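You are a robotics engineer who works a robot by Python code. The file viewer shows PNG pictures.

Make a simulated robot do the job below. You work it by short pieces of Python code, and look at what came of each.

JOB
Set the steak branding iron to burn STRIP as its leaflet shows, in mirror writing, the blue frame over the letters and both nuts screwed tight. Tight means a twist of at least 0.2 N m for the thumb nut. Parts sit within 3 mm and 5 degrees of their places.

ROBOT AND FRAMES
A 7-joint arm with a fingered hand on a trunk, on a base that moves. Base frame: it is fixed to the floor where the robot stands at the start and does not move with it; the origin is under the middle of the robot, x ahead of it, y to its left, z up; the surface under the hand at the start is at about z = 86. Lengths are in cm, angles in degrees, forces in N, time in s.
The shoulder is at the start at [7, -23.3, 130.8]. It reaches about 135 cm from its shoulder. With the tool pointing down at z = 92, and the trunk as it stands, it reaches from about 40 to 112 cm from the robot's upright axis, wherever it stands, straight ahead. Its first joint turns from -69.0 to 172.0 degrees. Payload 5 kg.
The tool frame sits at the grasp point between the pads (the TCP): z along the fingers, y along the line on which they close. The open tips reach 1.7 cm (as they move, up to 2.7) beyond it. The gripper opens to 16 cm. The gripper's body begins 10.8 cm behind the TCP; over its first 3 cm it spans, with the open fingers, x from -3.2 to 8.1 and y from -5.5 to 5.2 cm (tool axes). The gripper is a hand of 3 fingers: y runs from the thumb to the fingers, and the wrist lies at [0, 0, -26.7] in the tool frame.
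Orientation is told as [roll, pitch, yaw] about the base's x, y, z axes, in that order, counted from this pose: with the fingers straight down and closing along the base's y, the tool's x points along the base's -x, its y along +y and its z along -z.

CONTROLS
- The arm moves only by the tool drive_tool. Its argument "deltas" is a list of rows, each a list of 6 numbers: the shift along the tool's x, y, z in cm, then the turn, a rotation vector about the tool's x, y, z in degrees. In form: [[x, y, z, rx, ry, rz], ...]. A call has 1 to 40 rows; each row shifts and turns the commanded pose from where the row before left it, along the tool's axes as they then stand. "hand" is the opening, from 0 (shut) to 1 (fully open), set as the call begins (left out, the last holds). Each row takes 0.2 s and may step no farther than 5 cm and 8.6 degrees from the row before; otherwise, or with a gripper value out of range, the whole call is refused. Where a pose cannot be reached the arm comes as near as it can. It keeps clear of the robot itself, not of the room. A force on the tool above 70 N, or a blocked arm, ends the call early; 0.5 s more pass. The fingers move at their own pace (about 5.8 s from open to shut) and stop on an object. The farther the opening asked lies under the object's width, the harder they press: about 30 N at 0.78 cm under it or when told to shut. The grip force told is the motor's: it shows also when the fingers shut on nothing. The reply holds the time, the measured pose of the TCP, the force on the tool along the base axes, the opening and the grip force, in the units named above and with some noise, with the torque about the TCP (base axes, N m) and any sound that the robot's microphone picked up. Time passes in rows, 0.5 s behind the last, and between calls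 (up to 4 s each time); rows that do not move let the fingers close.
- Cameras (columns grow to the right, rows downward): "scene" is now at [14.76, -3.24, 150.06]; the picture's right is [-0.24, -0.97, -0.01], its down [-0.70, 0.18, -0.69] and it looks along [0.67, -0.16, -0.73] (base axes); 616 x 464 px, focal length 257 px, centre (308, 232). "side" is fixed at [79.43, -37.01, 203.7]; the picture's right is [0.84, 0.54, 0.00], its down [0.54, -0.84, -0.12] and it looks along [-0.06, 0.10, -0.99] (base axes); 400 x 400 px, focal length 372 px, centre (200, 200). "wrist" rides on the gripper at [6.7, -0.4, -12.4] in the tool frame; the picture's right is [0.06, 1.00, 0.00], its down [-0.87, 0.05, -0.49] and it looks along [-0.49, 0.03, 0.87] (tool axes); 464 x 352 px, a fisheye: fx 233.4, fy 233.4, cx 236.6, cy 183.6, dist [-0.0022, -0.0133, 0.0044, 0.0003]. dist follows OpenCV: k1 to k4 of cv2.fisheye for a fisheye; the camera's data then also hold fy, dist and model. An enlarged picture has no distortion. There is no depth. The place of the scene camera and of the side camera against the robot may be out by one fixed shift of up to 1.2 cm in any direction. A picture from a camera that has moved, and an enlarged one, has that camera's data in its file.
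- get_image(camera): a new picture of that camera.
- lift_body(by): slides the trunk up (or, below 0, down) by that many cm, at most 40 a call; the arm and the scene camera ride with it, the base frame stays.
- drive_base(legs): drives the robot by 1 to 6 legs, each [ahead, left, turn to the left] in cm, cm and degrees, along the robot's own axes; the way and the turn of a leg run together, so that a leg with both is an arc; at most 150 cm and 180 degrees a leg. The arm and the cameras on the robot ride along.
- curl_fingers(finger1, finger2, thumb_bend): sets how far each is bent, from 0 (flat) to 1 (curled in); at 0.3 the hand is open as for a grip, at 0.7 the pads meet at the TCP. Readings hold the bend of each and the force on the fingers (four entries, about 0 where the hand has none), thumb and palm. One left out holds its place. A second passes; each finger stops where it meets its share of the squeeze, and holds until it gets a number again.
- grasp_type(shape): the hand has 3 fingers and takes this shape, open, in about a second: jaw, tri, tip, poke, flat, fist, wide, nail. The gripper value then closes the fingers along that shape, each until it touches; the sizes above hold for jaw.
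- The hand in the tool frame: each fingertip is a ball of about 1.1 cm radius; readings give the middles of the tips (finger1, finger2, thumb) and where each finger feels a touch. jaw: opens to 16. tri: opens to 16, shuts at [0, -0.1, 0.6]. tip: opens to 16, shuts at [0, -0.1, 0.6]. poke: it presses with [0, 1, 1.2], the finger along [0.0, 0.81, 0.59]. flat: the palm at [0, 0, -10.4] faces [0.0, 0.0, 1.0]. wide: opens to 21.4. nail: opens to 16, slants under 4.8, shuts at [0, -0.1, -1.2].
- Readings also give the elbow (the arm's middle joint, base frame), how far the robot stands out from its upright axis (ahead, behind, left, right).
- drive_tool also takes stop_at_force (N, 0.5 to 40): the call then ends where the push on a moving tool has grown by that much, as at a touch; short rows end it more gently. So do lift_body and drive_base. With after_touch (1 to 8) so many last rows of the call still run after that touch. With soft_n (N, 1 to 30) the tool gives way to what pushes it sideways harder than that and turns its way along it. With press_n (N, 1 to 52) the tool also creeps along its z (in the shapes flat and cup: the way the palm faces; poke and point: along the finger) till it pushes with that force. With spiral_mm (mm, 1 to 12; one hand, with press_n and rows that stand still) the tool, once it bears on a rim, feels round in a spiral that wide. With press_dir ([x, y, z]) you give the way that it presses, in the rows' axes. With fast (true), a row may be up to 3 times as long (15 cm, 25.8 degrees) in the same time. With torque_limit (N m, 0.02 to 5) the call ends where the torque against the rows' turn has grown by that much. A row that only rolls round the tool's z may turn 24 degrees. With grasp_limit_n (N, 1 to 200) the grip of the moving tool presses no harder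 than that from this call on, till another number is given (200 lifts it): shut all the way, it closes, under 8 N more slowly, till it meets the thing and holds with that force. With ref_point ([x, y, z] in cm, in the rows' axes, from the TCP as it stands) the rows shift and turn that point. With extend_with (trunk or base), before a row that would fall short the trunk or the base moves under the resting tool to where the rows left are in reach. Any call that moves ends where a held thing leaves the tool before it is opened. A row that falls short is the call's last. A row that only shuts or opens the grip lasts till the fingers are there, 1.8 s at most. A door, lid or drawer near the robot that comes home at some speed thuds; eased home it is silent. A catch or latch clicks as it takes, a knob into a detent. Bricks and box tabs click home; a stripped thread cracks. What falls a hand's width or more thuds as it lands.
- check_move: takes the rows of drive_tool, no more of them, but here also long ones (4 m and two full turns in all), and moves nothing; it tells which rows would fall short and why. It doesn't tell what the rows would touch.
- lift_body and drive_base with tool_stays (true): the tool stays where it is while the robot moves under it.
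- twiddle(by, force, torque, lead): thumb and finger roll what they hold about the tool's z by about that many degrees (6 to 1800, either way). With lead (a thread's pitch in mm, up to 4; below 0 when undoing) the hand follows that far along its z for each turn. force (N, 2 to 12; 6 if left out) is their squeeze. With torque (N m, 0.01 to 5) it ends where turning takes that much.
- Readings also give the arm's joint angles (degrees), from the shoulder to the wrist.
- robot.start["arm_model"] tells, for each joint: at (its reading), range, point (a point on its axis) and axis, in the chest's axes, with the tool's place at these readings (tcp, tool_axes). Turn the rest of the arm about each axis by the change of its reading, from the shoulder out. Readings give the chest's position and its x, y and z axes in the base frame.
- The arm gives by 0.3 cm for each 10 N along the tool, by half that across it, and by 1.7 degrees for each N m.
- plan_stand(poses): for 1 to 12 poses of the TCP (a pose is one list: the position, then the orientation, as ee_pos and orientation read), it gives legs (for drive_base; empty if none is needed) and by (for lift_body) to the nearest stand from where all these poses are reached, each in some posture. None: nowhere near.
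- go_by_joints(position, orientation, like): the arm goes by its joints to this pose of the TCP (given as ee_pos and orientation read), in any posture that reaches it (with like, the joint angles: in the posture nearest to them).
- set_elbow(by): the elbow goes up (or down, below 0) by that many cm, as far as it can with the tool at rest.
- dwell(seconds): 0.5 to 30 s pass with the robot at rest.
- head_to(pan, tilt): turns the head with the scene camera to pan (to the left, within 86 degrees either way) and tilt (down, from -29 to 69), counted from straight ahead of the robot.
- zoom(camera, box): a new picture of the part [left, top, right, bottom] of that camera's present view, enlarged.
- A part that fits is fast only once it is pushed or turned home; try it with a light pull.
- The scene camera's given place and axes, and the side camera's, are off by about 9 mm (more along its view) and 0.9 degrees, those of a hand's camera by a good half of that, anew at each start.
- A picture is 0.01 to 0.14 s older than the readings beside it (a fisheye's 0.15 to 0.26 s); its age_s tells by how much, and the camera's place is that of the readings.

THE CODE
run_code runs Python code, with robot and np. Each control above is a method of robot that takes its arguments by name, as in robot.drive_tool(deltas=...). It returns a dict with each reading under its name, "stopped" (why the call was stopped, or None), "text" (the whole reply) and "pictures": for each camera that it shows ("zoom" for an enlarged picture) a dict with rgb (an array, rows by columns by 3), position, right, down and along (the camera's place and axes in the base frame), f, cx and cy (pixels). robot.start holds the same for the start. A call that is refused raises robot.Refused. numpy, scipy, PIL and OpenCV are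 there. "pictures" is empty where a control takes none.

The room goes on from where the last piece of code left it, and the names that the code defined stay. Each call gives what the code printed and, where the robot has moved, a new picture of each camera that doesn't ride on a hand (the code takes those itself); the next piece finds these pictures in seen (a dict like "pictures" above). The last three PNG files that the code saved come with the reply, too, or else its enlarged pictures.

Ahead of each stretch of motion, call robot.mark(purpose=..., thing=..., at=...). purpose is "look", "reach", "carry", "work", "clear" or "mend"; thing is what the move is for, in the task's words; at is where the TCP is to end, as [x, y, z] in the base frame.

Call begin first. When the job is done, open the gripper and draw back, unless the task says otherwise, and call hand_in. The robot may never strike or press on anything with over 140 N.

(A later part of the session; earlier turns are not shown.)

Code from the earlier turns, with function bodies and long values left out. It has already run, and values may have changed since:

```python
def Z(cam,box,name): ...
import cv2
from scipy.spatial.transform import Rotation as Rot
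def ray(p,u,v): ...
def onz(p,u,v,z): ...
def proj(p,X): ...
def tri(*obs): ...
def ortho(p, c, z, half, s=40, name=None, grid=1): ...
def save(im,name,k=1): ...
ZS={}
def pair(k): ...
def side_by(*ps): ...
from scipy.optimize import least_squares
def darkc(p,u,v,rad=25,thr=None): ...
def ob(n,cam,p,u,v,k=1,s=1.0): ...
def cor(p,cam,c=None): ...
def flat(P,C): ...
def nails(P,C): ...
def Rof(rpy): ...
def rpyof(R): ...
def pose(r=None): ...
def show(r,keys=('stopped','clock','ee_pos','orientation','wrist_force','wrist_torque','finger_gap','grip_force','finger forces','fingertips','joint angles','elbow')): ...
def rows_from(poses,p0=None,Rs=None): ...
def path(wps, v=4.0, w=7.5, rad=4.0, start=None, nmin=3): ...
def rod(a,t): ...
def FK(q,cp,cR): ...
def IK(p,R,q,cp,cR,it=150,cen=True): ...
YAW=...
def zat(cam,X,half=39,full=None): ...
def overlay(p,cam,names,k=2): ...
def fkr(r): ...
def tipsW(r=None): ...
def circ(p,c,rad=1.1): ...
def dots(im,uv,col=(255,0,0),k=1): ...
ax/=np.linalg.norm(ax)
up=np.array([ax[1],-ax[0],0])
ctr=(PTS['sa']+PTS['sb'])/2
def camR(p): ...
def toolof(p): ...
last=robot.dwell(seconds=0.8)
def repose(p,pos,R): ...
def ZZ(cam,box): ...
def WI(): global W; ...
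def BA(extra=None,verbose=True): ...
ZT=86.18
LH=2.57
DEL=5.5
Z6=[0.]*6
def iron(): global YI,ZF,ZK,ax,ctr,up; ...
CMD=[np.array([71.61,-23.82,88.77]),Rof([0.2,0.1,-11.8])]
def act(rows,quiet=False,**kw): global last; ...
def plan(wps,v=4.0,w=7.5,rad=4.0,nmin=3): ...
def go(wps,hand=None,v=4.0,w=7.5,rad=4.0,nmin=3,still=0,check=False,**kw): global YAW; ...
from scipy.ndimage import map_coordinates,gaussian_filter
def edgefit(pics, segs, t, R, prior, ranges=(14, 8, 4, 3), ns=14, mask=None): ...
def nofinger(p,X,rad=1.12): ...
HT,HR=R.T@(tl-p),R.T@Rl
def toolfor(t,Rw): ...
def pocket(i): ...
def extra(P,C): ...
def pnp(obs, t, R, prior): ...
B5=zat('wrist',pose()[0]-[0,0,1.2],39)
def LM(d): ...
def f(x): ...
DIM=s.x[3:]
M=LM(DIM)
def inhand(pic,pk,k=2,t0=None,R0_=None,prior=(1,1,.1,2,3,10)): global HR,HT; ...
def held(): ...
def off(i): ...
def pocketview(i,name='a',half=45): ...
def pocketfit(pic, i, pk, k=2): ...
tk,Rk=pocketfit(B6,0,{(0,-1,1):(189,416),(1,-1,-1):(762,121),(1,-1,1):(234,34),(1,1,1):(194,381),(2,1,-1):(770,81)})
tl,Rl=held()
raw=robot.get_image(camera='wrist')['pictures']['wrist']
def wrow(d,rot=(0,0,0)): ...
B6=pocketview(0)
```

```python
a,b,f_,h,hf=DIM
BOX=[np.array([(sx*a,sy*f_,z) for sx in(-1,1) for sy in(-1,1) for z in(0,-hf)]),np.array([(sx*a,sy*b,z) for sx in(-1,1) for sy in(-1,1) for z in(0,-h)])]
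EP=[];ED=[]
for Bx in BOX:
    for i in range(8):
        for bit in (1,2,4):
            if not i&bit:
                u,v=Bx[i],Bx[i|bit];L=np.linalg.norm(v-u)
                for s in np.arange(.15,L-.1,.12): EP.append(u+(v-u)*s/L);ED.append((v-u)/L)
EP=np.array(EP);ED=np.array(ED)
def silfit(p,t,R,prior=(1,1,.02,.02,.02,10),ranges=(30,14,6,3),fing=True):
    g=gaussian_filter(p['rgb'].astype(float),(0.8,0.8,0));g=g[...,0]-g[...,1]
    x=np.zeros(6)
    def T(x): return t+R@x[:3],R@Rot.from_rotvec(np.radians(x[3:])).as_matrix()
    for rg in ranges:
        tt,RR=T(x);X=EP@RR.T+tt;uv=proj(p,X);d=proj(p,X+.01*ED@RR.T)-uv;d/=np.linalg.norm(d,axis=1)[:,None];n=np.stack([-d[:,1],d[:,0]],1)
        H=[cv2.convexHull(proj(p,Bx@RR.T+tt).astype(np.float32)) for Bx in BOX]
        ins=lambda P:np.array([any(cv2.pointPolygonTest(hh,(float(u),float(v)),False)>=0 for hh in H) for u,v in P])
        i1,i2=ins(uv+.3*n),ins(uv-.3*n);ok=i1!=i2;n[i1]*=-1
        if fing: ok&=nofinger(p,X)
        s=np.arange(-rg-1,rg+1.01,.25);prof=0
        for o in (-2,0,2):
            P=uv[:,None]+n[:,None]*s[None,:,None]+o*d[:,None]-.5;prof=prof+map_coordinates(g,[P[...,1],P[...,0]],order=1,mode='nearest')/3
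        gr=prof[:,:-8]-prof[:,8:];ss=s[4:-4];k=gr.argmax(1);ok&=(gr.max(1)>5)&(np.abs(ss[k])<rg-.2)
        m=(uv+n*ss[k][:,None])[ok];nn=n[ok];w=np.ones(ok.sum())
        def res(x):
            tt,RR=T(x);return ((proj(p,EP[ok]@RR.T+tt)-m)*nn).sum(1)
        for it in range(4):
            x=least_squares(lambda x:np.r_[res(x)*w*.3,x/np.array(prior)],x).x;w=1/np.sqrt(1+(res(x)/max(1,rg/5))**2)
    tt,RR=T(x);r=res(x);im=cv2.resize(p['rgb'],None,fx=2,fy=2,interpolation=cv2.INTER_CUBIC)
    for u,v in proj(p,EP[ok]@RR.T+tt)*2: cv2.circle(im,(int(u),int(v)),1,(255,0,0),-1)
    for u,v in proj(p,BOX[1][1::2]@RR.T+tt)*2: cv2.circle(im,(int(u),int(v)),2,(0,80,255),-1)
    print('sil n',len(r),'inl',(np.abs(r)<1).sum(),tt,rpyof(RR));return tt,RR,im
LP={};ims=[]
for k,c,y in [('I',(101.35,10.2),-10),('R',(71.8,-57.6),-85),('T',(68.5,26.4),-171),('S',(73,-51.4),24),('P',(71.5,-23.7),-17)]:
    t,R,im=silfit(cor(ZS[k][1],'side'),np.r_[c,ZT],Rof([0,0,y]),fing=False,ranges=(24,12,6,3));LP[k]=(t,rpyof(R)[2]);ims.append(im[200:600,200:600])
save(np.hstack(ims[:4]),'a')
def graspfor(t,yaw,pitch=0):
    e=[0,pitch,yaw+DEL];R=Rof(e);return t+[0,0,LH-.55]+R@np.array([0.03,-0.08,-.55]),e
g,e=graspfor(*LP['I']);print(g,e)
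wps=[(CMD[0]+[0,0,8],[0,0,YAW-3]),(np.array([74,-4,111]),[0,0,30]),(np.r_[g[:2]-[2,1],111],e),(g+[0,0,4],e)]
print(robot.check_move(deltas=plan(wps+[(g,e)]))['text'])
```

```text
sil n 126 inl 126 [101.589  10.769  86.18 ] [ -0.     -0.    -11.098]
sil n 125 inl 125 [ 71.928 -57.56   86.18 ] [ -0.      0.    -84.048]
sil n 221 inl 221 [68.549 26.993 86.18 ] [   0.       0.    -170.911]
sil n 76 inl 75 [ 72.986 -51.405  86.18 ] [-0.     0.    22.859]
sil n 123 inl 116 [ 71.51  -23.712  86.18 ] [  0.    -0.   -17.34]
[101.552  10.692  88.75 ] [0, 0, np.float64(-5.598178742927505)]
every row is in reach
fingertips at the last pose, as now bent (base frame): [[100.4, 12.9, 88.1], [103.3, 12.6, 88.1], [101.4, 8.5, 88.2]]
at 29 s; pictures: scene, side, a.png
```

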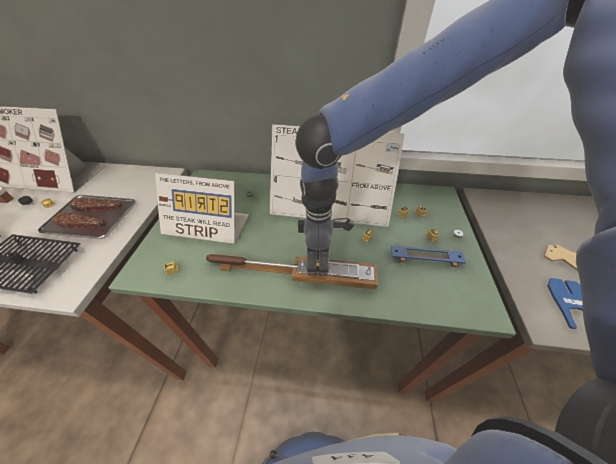

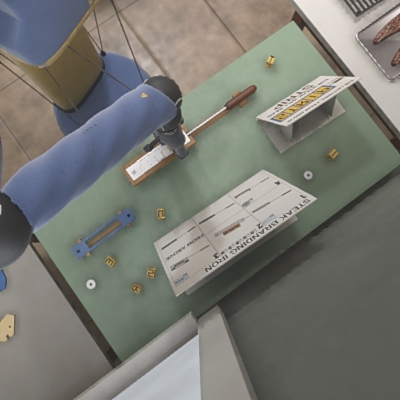

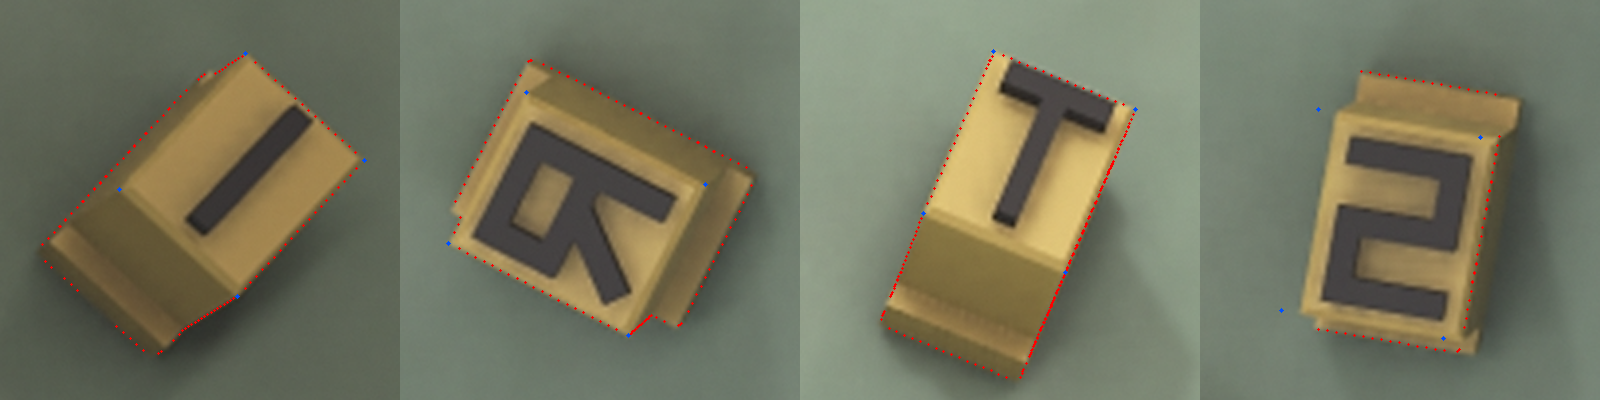

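```python
import inspect
_silfit=silfit
def silfit(p,t,R,**kw):
    g=gaussian_filter(p['rgb'].astype(float),(0.7,0.7,0));s=(g[...,0]-g[...,2])/(g.sum(2)+10)
    # colour share of gold, clipped so that inner shading edges vanish
    u,v=proj(p,t)[0];lo=np.median(s);hi=np.percentile(s,99.5);m=np.clip((s-lo)/(hi-lo),.15,.6)
    q=dict(p);q['rgb']=np.stack([m*255,m*0,m*0],-1).astype(np.uint8)
    tt,RR,im=_silfit(q,t,R,**kw)
    im=cv2.resize(p['rgb'],None,fx=2,fy=2,interpolation=cv2.INTER_CUBIC)
    for n in M:
        u,v=proj(p,tt+RR@M[n])[0]*2;cv2.circle(im,(int(u),int(v)),2,(255,0,0),-1)
    return tt,RR,im
for k,c,y in [('I',(101.35,10.2),-10),('R',(71.8,-57.6),-85),('T',(68.5,26.4),-171),('S',(73,-51.4),24)]:
    t,R,im=silfit(cor(ZS[k][1],'side'),np.r_[c,ZT],Rof([0,0,y]),fing=False,ranges=(24,12,6,3));LP[k]=(t,rpyof(R)[2])
robot.mark(purpose='clear',thing='letter P',at=[float(x) for x in CMD[0]+[0,0,8]])
act([Z6],hand=4.2/16)
g,e=graspfor(*LP['I'])
robot.mark(purpose='reach',thing='letter I',at=[float(x) for x in g])
go([(CMD[0]+[0,0,8],[0,0,YAW-3]),(np.array([74,-4,111]),[0,0,30]),(np.r_[g[:2]-[2,1],111],e),(g+[0,0,3.5],e)],still=2,rad=5)
def lookletter(k,name='a'):
    p=zat('wrist',LP[k][0]+[0,0,1.3],45);t,R,im=silfit(cor(p,'wrist'),LP[k][0],Rof([0,0,LP[k][1]]));save(im,name);LP[k]=(t,rpyof(R)[2])
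    pp,RR=pose();print('in tool',RR.T@(t+[0,0,LH-.55]-pp),np.degrees(Rot.from_matrix(RR.T@R).as_rotvec()));return p
lookletter('I')
save(side_by(zat('side',ctr,34),zat('scene',ctr,45)),'b')
```

```text
sil n 133 inl 132 [101.601  10.785  86.181] [ -0.      0.001 -10.822]
sil n 125 inl 104 [ 71.929 -57.553  86.181] [ -0.      0.001 -84.25 ]
sil n 210 inl 162 [68.57  26.98  86.181] [   0.       0.001 -171.016]
sil n 123 inl 122 [ 73.186 -51.308  86.18 ] [ 0.    -0.    23.078]
stopped=None; clock=30.0; ee_pos=[57.09, -14.99, 91.33]; orientation=[0.3, 0.8, 73.1]; wrist_force=[0.4, -0.4, -0.3]; wrist_torque=[0.01, 0.0, -0.05]; finger_gap=4.13; grip_force=0.1; finger forces=[0.0, 0.0, 0.0, 0.0, 0.1, 0.0]; fingertips=[[1.53, 3.17, 0.59], [-1.49, 3.11, 0.67], [0.08, -3.31, 0.52]]; joint angles=[114.8, 32.2, -126.9, 129.6, -60.4, 2.7, 18.0]; elbow=[52.55, -50.99, 149.29]
   err [-0.03 -0.08 -0.32] [0. 0. 0.]
stopped=None; clock=35.4; ee_pos=[101.6, 10.44, 92.2]; orientation=[-0.3, -0.1, -5.2]; wrist_force=[0.0, -0.2, -0.6]; wrist_torque=[0.03, -0.05, 0.01]; finger_gap=4.12; grip_force=0.1; finger forces=[0.0, 0.1, 0.0, 0.0, 0.0, 0.1]; fingertips=[[1.53, 3.17, 0.59], [-1.49, 3.11, 0.67], [0.08, -3.31, 0.52]]; joint angles=[97.9, -13.5, -134.5, 32.5, -68.2, 42.0, 56.5]; elbow=[60.99, -7.45, 135.29]
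   err [ 0.036 -0.268 -0.051] [-0.308 -0.072  0.121]
sil n 135 inl 108 [101.329  10.493  86.174] [  0.     -0.001 -11.438]
in tool [0.282 0.049 4.005] [-0.294  0.116  6.238]
at 35 s; pictures: scene, side, a.png, b.png
```

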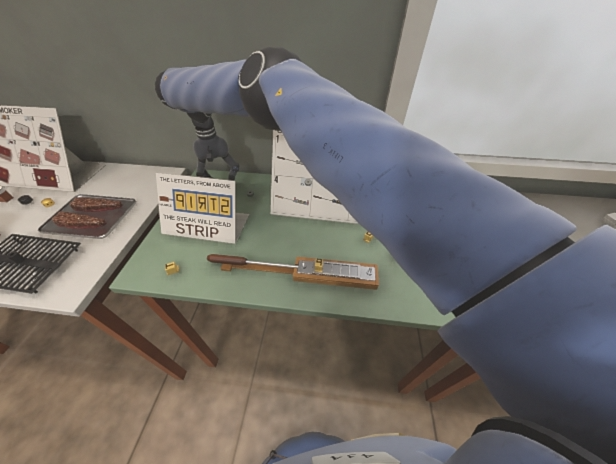

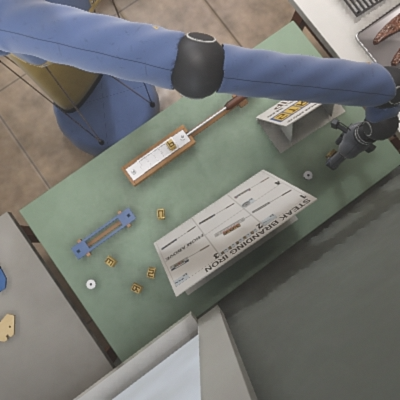

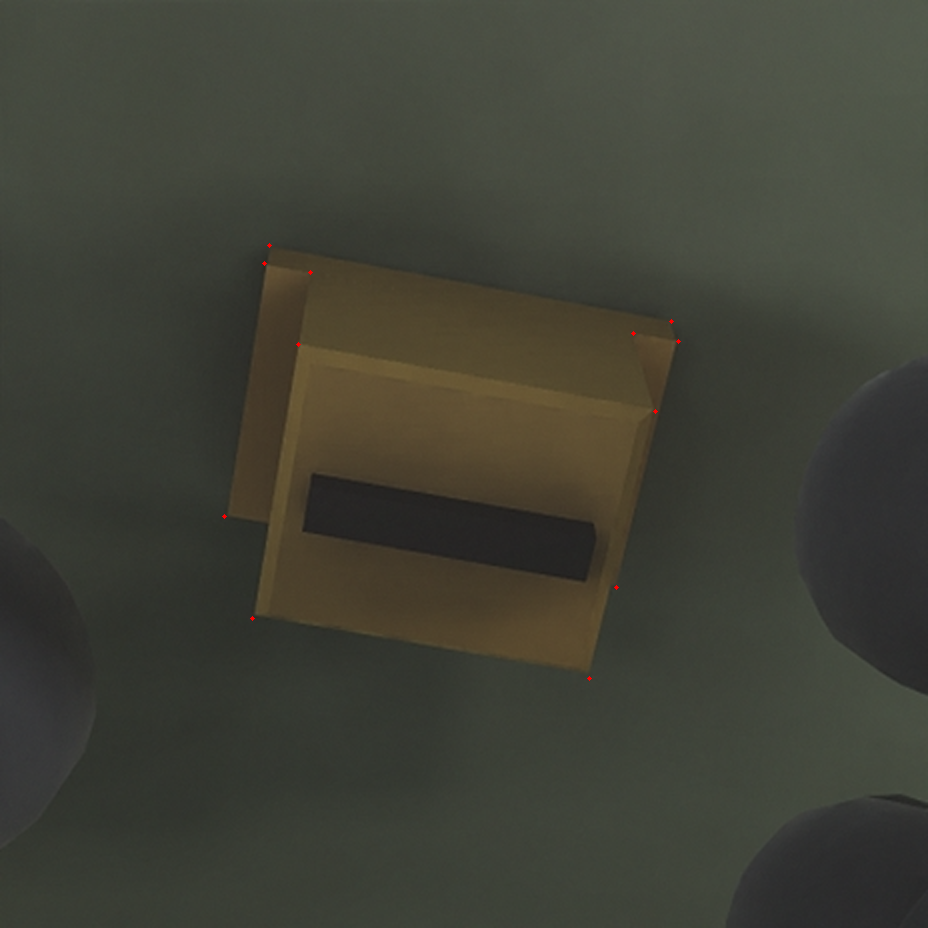

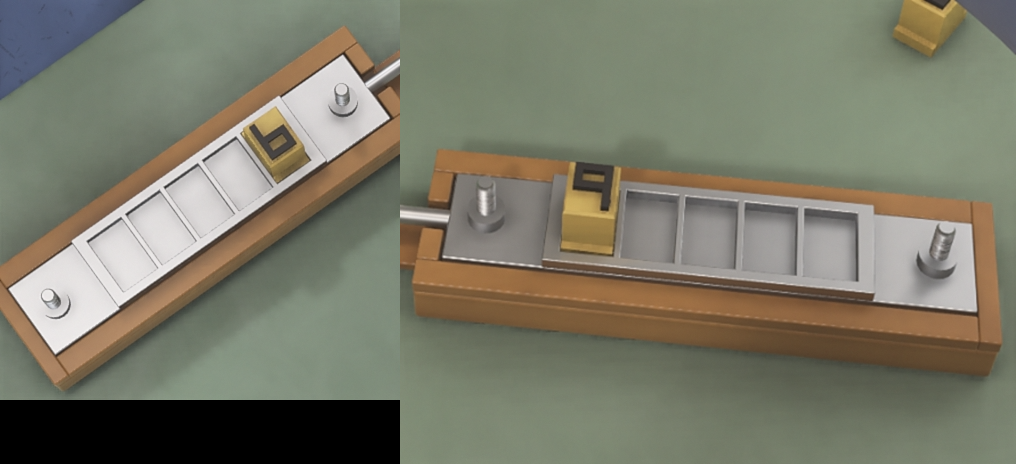

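```python
p=zat('wrist',np.array([101.601,10.785,86.181+1.3]),45);q=cor(p,'wrist')
t,R=pnp([(q,M[n],u/2,v/2) for n,(u,v) in dict(bl=(271,247),br=(671,321),fl=(267,265),fr=(678,341),t1=(300,344),t2=(655,411),t3=(589,671),t4=(256,614),gl=(228,515)).items()],LP['I'][0],Rof([0,0,LP['I'][1]]),(1,1,.1,.2,.2,10));print(t,rpyof(R))
LP['I']=(t,rpyof(R)[2])
g,e=graspfor(*LP['I']);er=pose()[0]-CMD[0]
go([(g-0.7*er+[0,0,1.5],e),(g-0.7*er,e)],v=1.5,still=2,rad=1)
def lookletter(k,name='a'):
    p=zat('wrist',LP[k][0]+[0,0,1.3],45);t,R,im=silfit(cor(p,'wrist'),LP[k][0],Rof([0,0,LP[k][1]]),prior=(1,1,.06,.1,.1,10));save(im,name);LP[k]=(t,rpyof(R)[2])
    pp,RR=pose();print('in tool',RR.T@(t+[0,0,LH-.55]-pp),np.degrees(Rot.from_matrix(RR.T@R).as_rotvec()),'tips in letter',((tipsW()-t)@R).round(2).tolist());return p
pl=lookletter('I')
```

```text
pnp res [ 0.3 -0.5 -0.2 -0.2  0.1 -0.5 -0.3 -0.3  0.2  0.1 -0.1 -0.8  0.2  1.5
 -0.3  0.8  0.   0.1]
[101.373  10.503  86.005] [  0.017  -0.053 -11.282]
stopped=None; clock=36.9; ee_pos=[101.36, 10.7, 88.38]; orientation=[-0.5, -0.1, -5.6]; wrist_force=[0.2, 0.1, 0.3]; wrist_torque=[0.0, -0.02, 0.02]; finger_gap=4.12; grip_force=0.0; finger forces=[0.0, 0.0, 0.0, 0.1, 0.0, 0.1]; fingertips=[[1.53, 3.17, 0.59], [-1.49, 3.11, 0.67], [0.08, -3.31, 0.52]]; joint angles=[95.4, -13.3, -133.9, 32.0, -67.1, 39.8, 57.4]; elbow=[60.73, -7.62, 133.21]
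   err [ 0.051  0.087 -0.231] [-0.507 -0.05   0.182]
sil n 132 inl 105 [101.551  10.874  85.901] [  0.008  -0.019 -11.145]
in tool [-0.172  0.196  0.457] [-0.502  0.105  5.544] tips in letter [[1.98, 2.79, -1.86], [-1.03, 3.03, -1.78], [-0.09, -3.51, -1.99]]
at 37 s; pictures: scene, side, a.png
```

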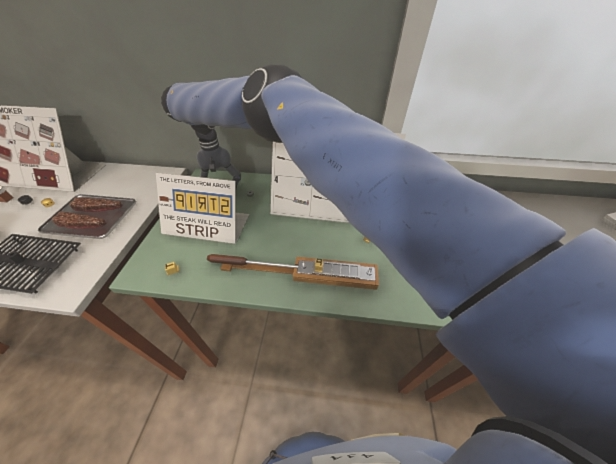

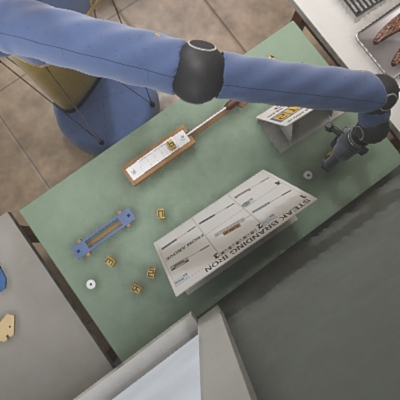

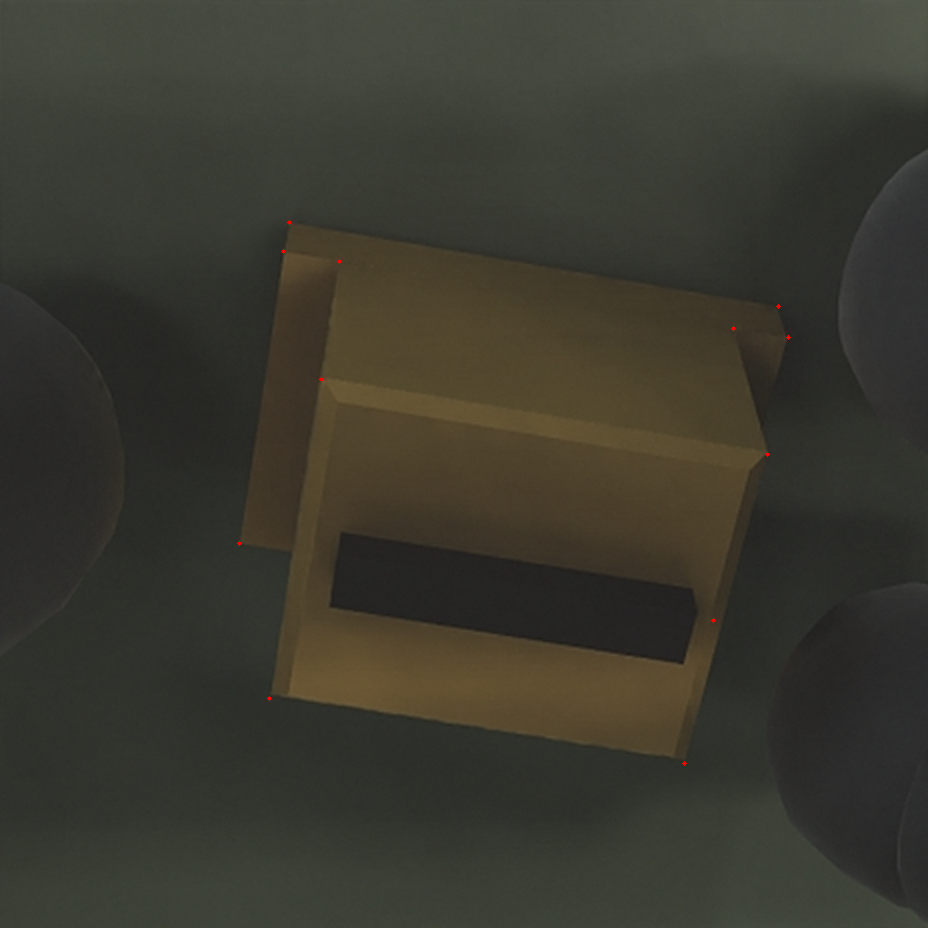

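```python
act([[-0.19,0.12,0,0,0,0],Z6,Z6]);pl=lookletter('I')
```

```text
stopped=None; clock=37.6; ee_pos=[101.54, 10.5, 88.68]; orientation=[-0.5, 0.0, -5.6]; wrist_force=[0.7, 0.2, 0.6]; wrist_torque=[-0.01, -0.01, 0.0]; finger_gap=4.12; grip_force=0.0; finger forces=[0.0, 0.0, 0.1, 0.0, 0.0, 0.0]; fingertips=[[1.53, 3.17, 0.59], [-1.49, 3.11, 0.67], [0.08, -3.31, 0.52]]; joint angles=[95.2, -13.7, -134.5, 31.3, -67.1, 40.5, 57.1]; elbow=[60.86, -7.45, 132.93]
   err [ 0.03  -0.214  0.069] [-0.498  0.05   0.182]
sil n 131 inl 104 [101.65   10.714  86.016] [ -0.017   0.015 -11.282]
in tool [-0.088  0.229  0.642] [-0.483  0.041  5.682] tips in letter [[1.9, 2.77, -2.05], [-1.11, 3.0, -1.97], [-0.18, -3.54, -2.17]]
at 38 s; pictures: scene, side, a.png
```

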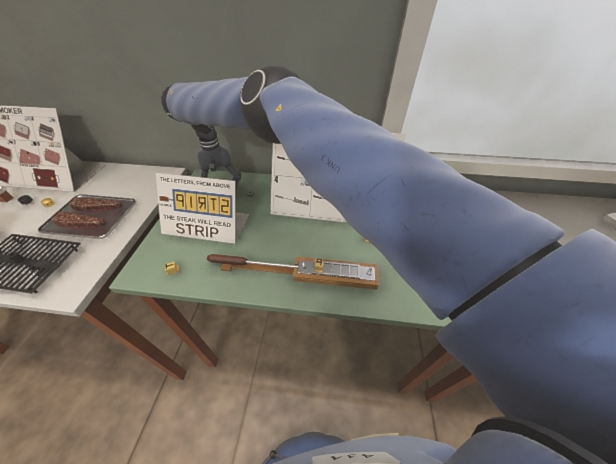

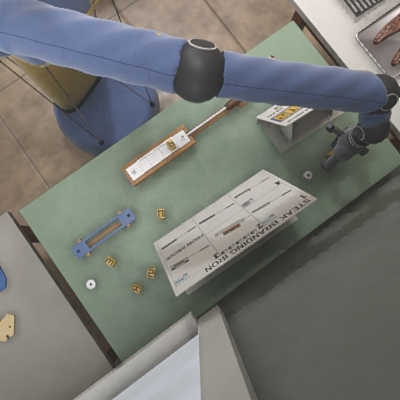

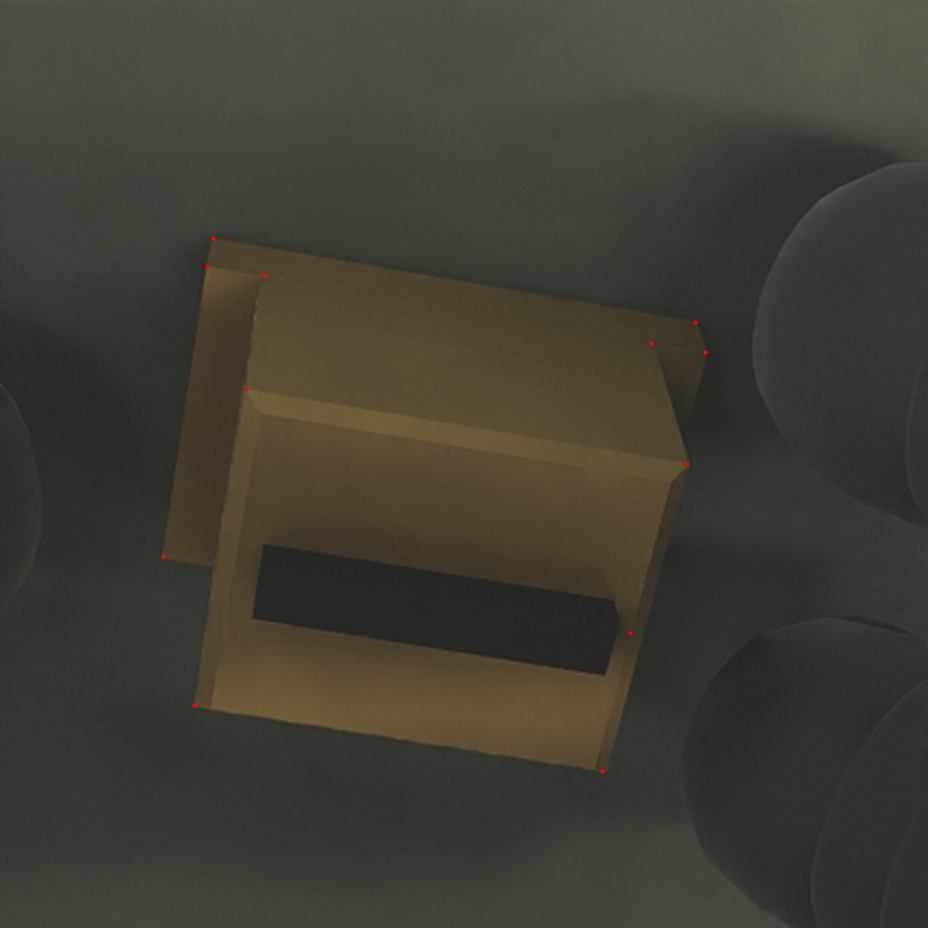

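```python
act([[-0.11,0.12,0.03,0,0,0]],quiet=True)
act([Z6]*7,hand=0.,grasp_limit_n=10);print(last.get('touch'))
def lookheld(name='a',t0=None,R0_=None,prior=(.5,.5,.1,.7,1.5,8)):
    global HT,HR
    pp,R=pose();p=zat('wrist',pp+R@np.array([0,0,1.2]),39)
    t,RR,im=silfit(cor(p,'wrist'),pp+R@HT if t0 is None else t0,R@HR if R0_ is None else R0_,prior=prior,ranges=(20,10,5,3));save(im,name)
    HT,HR=R.T@(t-pp),R.T@RR;print('in hand',HT,np.degrees(Rot.from_matrix(HR).as_rotvec()),'tips',((tipsW()-t)@RR).round(2).tolist());return p
ph=lookheld(t0=LP['I'][0],R0_=Rof([0,0,LP['I'][1]]))
```

```text
stopped=None; clock=40.6; ee_pos=[101.72, 10.59, 88.62]; orientation=[-0.5, 0.0, -5.6]; wrist_force=[0.3, -0.4, 0.3]; wrist_torque=[-0.01, 0.0, 0.03]; finger_gap=2.14; grip_force=6.8; finger forces=[3.1, 3.0, 0.0, 0.0, 6.3, 0.1]; fingertips=[[1.44, 2.29, 0.64], [-1.55, 2.09, 0.62], [0.0, -2.13, 0.57]]; joint angles=[94.9, -14.3, -135.4, 30.0, -67.0, 41.5, 56.8]; elbow=[60.65, -6.94, 132.66]
   err [ 0.088 -0.232  0.039] [-0.498  0.05   0.182]
[[1.01, 1.5, 0.6], [-1.1, 1.3, 0.6], [-0.13, -1.2, 0.53]]
sil n 99 inl 89 [101.664  10.664  86.098] [ -0.459  -0.451 -11.034]
in hand [0.063 0.091 2.521] [-0.02  -0.405  5.437] tips [[1.57, 2.06, -1.89], [-1.43, 2.14, -1.89], [-0.29, -2.2, -1.95]]
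at 41 s; pictures: scene, side, a.png
```

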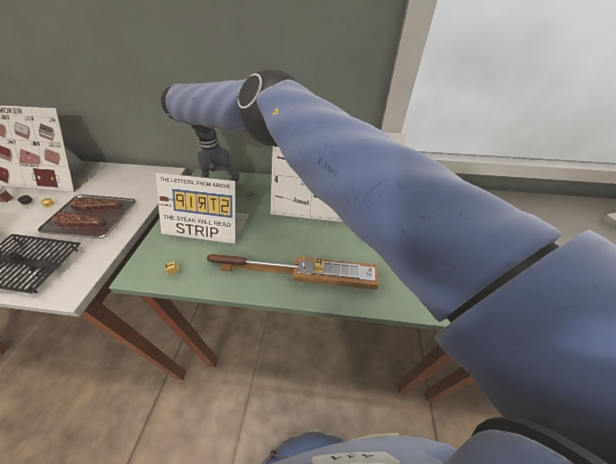

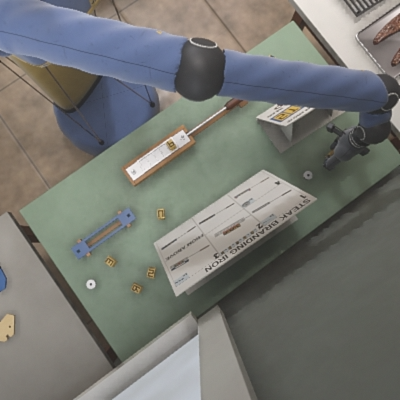

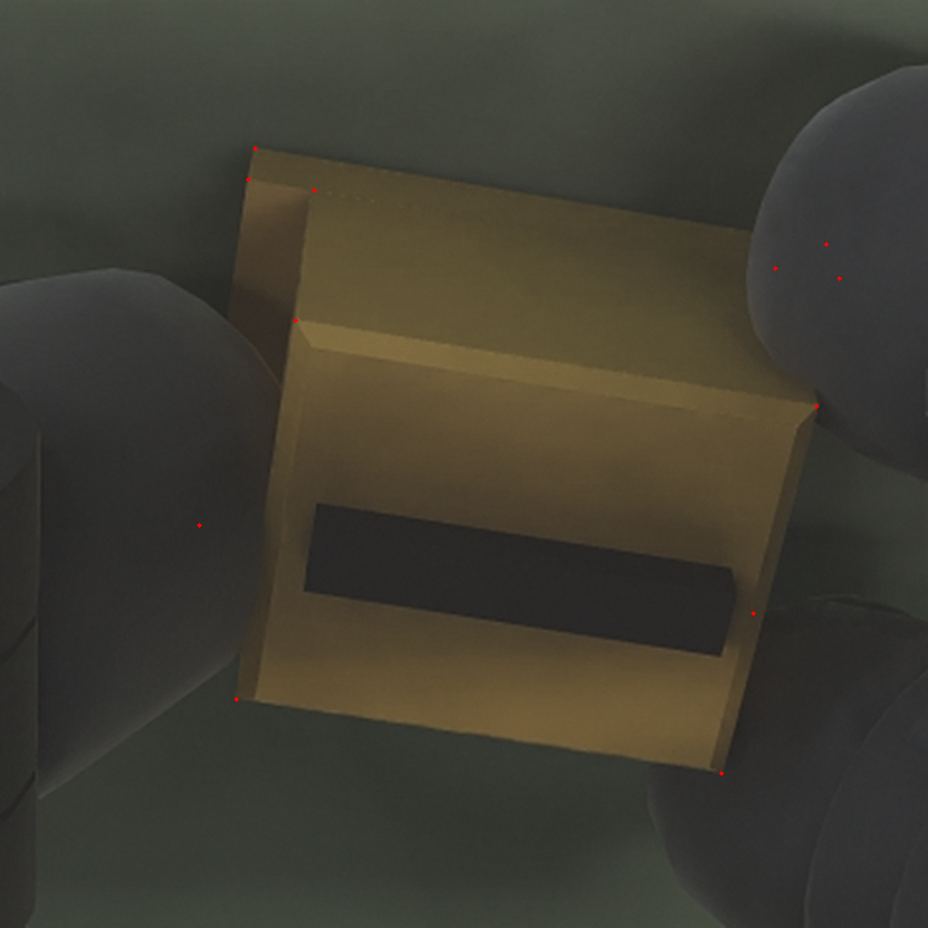

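```python
tp,te=toolfor(pocket(1),Rof([0,0,YI]));print(tp,te)
robot.mark(purpose='carry',thing='letter I',at=[float(x) for x in tp])
tp=tp-0.1*ax
go([(np.r_[CMD[0][:2]-[2,1],111],[0,0,YAW]),(np.array([74,-4,111]),[0,0,40]),(tp-0.5*ax+[0,0,8],te),(tp+[0,0,1.5],te)],still=2,rad=5,check=True)
ph=lookheld('b');off(1);B6=pocketview(1,half=50)
```

```text
[ 56.096 -17.044  91.402] [-0.001  0.405 74.052]
stopped=None; clock=46.5; ee_pos=[56.16, -17.09, 92.96]; orientation=[0.1, 0.4, 74.1]; wrist_force=[0.1, 0.2, -1.2]; wrist_torque=[0.01, -0.01, 0.01]; finger_gap=1.99; grip_force=9.7; finger forces=[5.1, 3.9, 0.0, 0.1, 9.0, 0.0]; fingertips=[[1.44, 2.29, 0.64], [-1.55, 2.09, 0.62], [0.0, -2.13, 0.57]]; joint angles=[115.5, 35.9, -125.5, 131.9, -62.5, 2.6, 16.2]; elbow=[50.46, -53.83, 149.25]
   err [0.101 0.047 0.058] [0.033 0.095 0.047]
sil n 86 inl 73 [ 56.016 -17.163  90.489] [-0.206  0.339 68.837]
in hand [0.092 0.114 2.471] [ 0.272 -0.056  5.263] tips [[1.54, 2.03, -1.84], [-1.46, 2.11, -1.86], [-0.3, -2.23, -1.89]]
letter-pocket (ax,up,z) [-0.05   0.052  1.608] [-0.206  0.339  0.222]
pocket 0 -1 -1 611 777; pocket 0 -1 1 222 715; pocket 1 -1 -1 679 505; pocket 1 -1 1 263 434; pocket 1 1 -1 617 750; pocket 1 1 1 226 687; pocket 2 -1 -1 758 190; pocket 2 -1 1 311 108; pocket 2 1 -1 687 474; pocket 2 1 1 268 402; pocket 3 1 -1 767 155; pocket 3 1 1 316 71; bl 255 474; br 681 544; fl 250 498; fr 691 570; il 299 506; ir 643 562; t1 286 605; t2 676 667; t3 605 941; t4 243 887; gl 214 756; gr 627 819;
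at 46 s; pictures: scene, side, b.png, a.png
```

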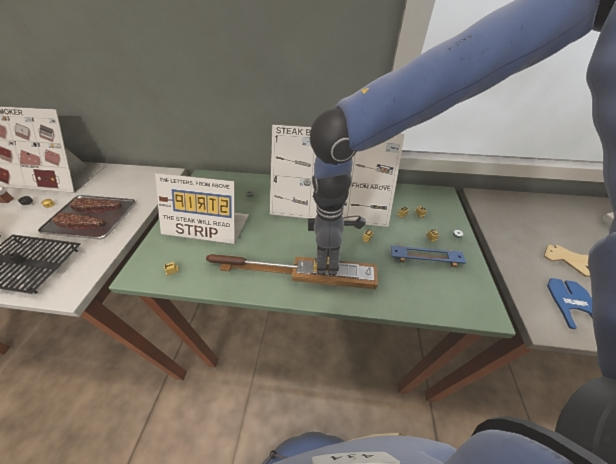

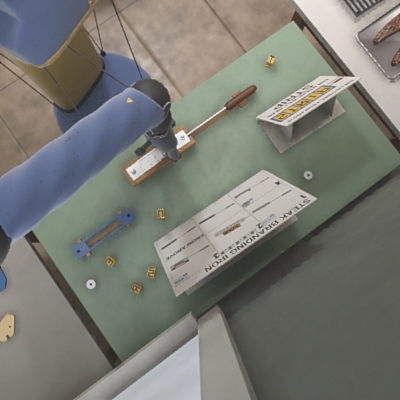

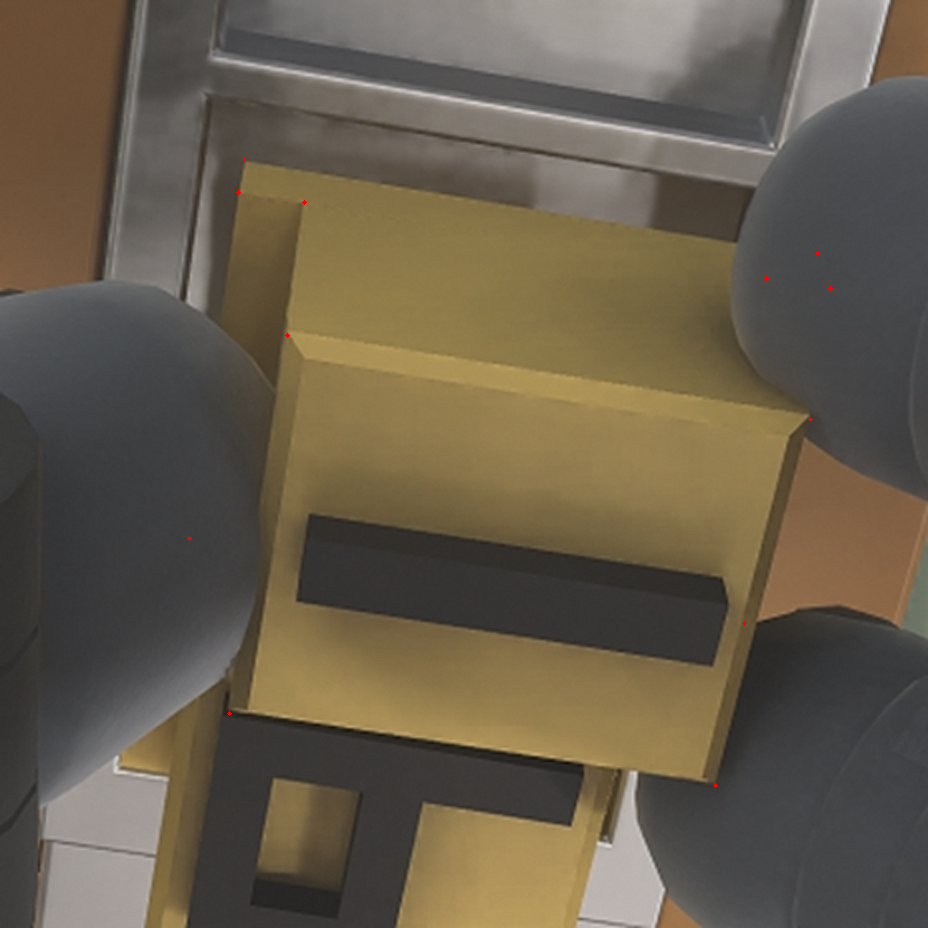

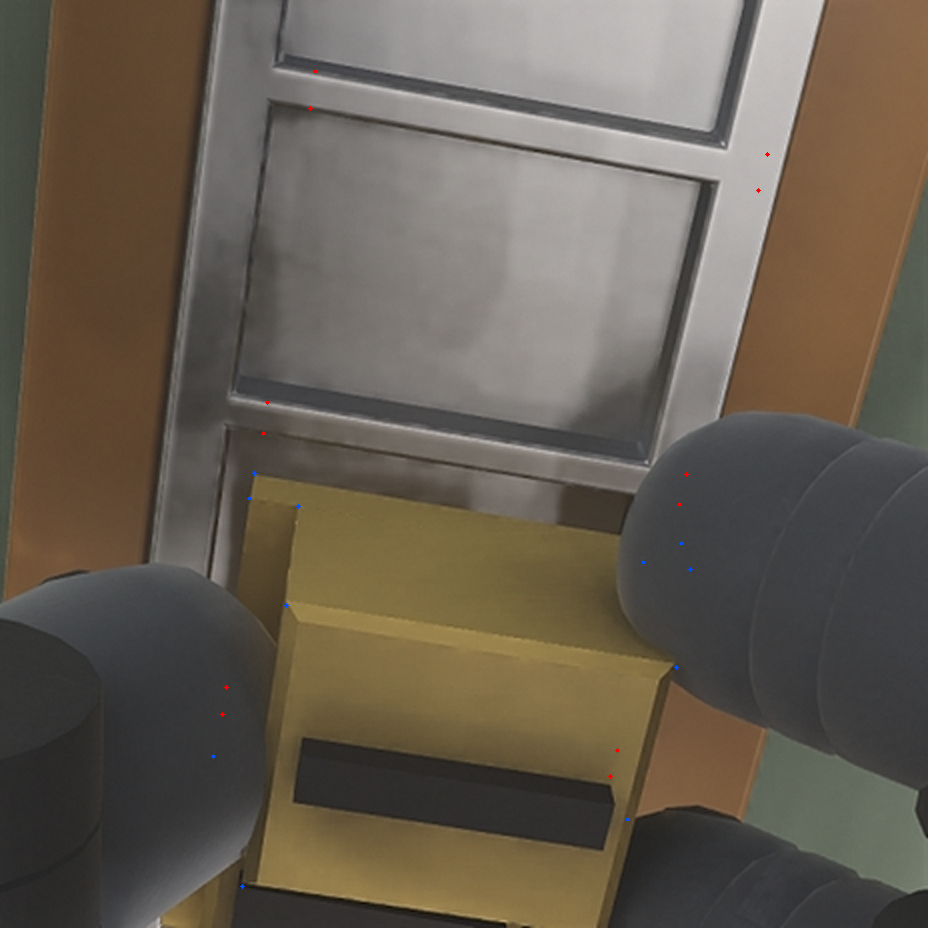

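```python
inhand(ph,dict(bl=(245,161),fl=(240,193),il=(304,203),t1=(288,334),t2=(809,414),t3=(715,783),t4=(230,710)),t0=HT,R0_=HR,prior=(1,1,.15,1,2,10))
tk,Rk=pocketfit(B6,1,{(1,-1,1):(226,425),(2,-1,-1):(718,181),(2,-1,1):(269,100),(2,1,1):(230,396),(2,1,-1):(649,465),(3,1,-1):(725,148),(3,1,1):(275,65)})
AX=np.array([ax,up,[0,0,1]])
def rel():
    tl,Rl=held();d=AX@(tl-tk);r=np.degrees(Rot.from_matrix(Rl@Rk.T).as_rotvec());print('rel (ax,up,z)',d,'rot',r);return d,r
d,r=rel()
mv=AX.T@(np.array([0,-0.03,0.75])-d)
act([wrow(mv*[.7,.7,.3],-r*.5),wrow(mv*[.3,.3,.4],-r*.5),wrow(mv*[0,0,.3]),Z6,Z6])
B6=pocketview(1,half=50)
```

```text
pnp res [ 0.1 -0.  -0.5 -0.2  0.3  0.1 -0.1 -0.6 -0.1  0.6  0.1 -0.4  0.2  0.5]
letter [ 56.021 -17.137  90.433] [-0.159 -0.089 68.922] in hand [0.065 0.117 2.528] [ 0.245 -0.486  5.178]
pnp res [ 0.   0.6 -0.5  0.5  0.4  0.4  0.2 -0.7 -0.   0.4  0.2 -0.8 -0.2 -0.5]
pocket shift [ 0.007  0.303 -0.071] [-0.011  0.026  0.105]
rel (ax,up,z) [-0.032 -0.257  1.622] rot [ 0.053 -0.18   0.202]
stopped=None; clock=47.6; ee_pos=[56.2, -17.22, 92.11]; orientation=[0.1, 0.4, 74.1]; wrist_force=[-1.3, 0.1, -0.8]; wrist_torque=[0.01, 0.0, -0.01]; finger_gap=2.01; grip_force=10.2; finger forces=[5.5, 4.7, 0.0, 0.0, 8.7, 0.1]; fingertips=[[1.44, 2.29, 0.64], [-1.55, 2.09, 0.62], [0.0, -2.13, 0.57]]; joint angles=[114.6, 36.0, -125.8, 131.4, -62.3, 1.9, 15.6]; elbow=[50.9, -54.03, 148.37]
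   err [-0.081 -0.029  0.08 ] [ 0.086 -0.084  0.25 ]
pocket 0 -1 -1 605 785; pocket 0 -1 1 198 721; pocket 1 -1 -1 679 504; pocket 1 -1 1 241 430; pocket 1 1 -1 612 758; pocket 1 1 1 202 693; pocket 2 -1 -1 764 176; pocket 2 -1 1 291 90; pocket 2 1 -1 687 472; pocket 2 1 1 246 397; pocket 3 1 -1 773 139; pocket 3 1 1 297 51; bl 231 424; br 659 494; fl 226 448; fr 669 519; il 275 456; ir 621 511; t1 263 553; t2 654 615; t3 584 890; t4 220 837; gl 190 707; gr 605 770;
at 48 s; pictures: scene, side, a.png
```

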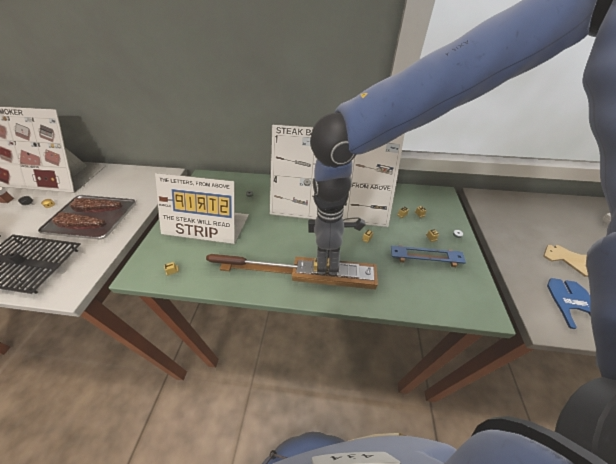

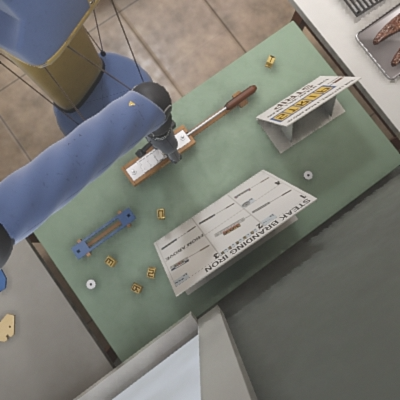

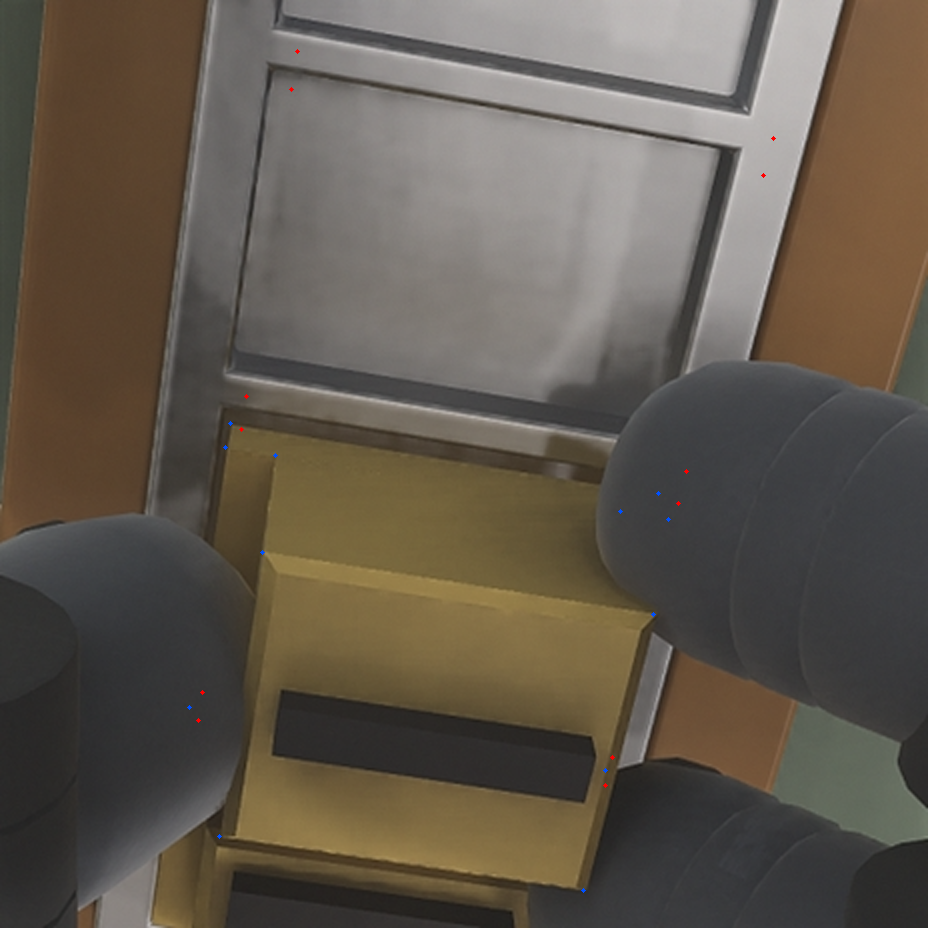

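```python
tk,Rk=pocketfit(B6,1,{(1,-1,1):(222,405),(2,-1,-1):(741,149),(2,-1,1):(268,64),(2,1,1):(226,374),(3,1,-1):(749,113),(3,1,1):(274,27)})
d,r=rel()
if np.abs(d[:2]).max()<.09:
    act([wrow(-ax*d[0]*.7+[0,0,-.05])]+[wrow([0,0,-.12])]*8,stop_at_force=5)
    B6=pocketview(1,half=50)
```

```text
pnp res [-0.3  0.5 -0.4  0.3  0.3  0.5 -0.  -0.5  0.3 -0.4  0.  -0.4]
pocket shift [-0.122  0.174 -0.13 ] [0.01  0.005 0.186]
rel (ax,up,z) [-0.009 -0.043  0.831] rot [ 0.027 -0.192  0.121]
stopped=stopped in row 9: the force on the tool changed by as much as was asked; the commanded pose now lies on the row's line, as far along as the tool got; clock=50.1; ee_pos=[56.24, -17.22, 91.37]; orientation=[0.1, 0.4, 74.1]; wrist_force=[-1.2, 0.3, -0.2]; wrist_torque=[0.02, 0.05, 0.0]; finger_gap=2.02; grip_force=9.7; finger forces=[6.3, 4.7, 0.0, 0.0, 9.0, 0.0]; fingertips=[[1.44, 2.29, 0.64], [-1.55, 2.09, 0.62], [-0.01, -1.98, 0.51]]; joint angles=[114.6, 35.4, -126.8, 131.1, -61.3, 1.4, 15.5]; elbow=[51.2, -53.35, 148.52]
   err [0. 0. 0.] [0. 0. 0.]
pocket 0 -1 -1 605 800; pocket 0 -1 1 180 733; pocket 1 -1 -1 683 508; pocket 1 -1 1 225 431; pocket 1 1 -1 612 771; pocket 1 1 1 184 704; pocket 2 -1 -1 774 166; pocket 2 -1 1 277 76; pocket 2 1 -1 691 475; pocket 2 1 1 230 397; pocket 3 1 -1 784 127; pocket 3 1 1 283 36; bl 215 395; br 644 465; fl 210 419; fr 654 491; il 259 427; ir 606 483; t1 247 525; t2 639 587; t3 569 864; t4 203 810; gl 174 680; gr 591 743;
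at 50 s; pictures: scene, side, a.png
```

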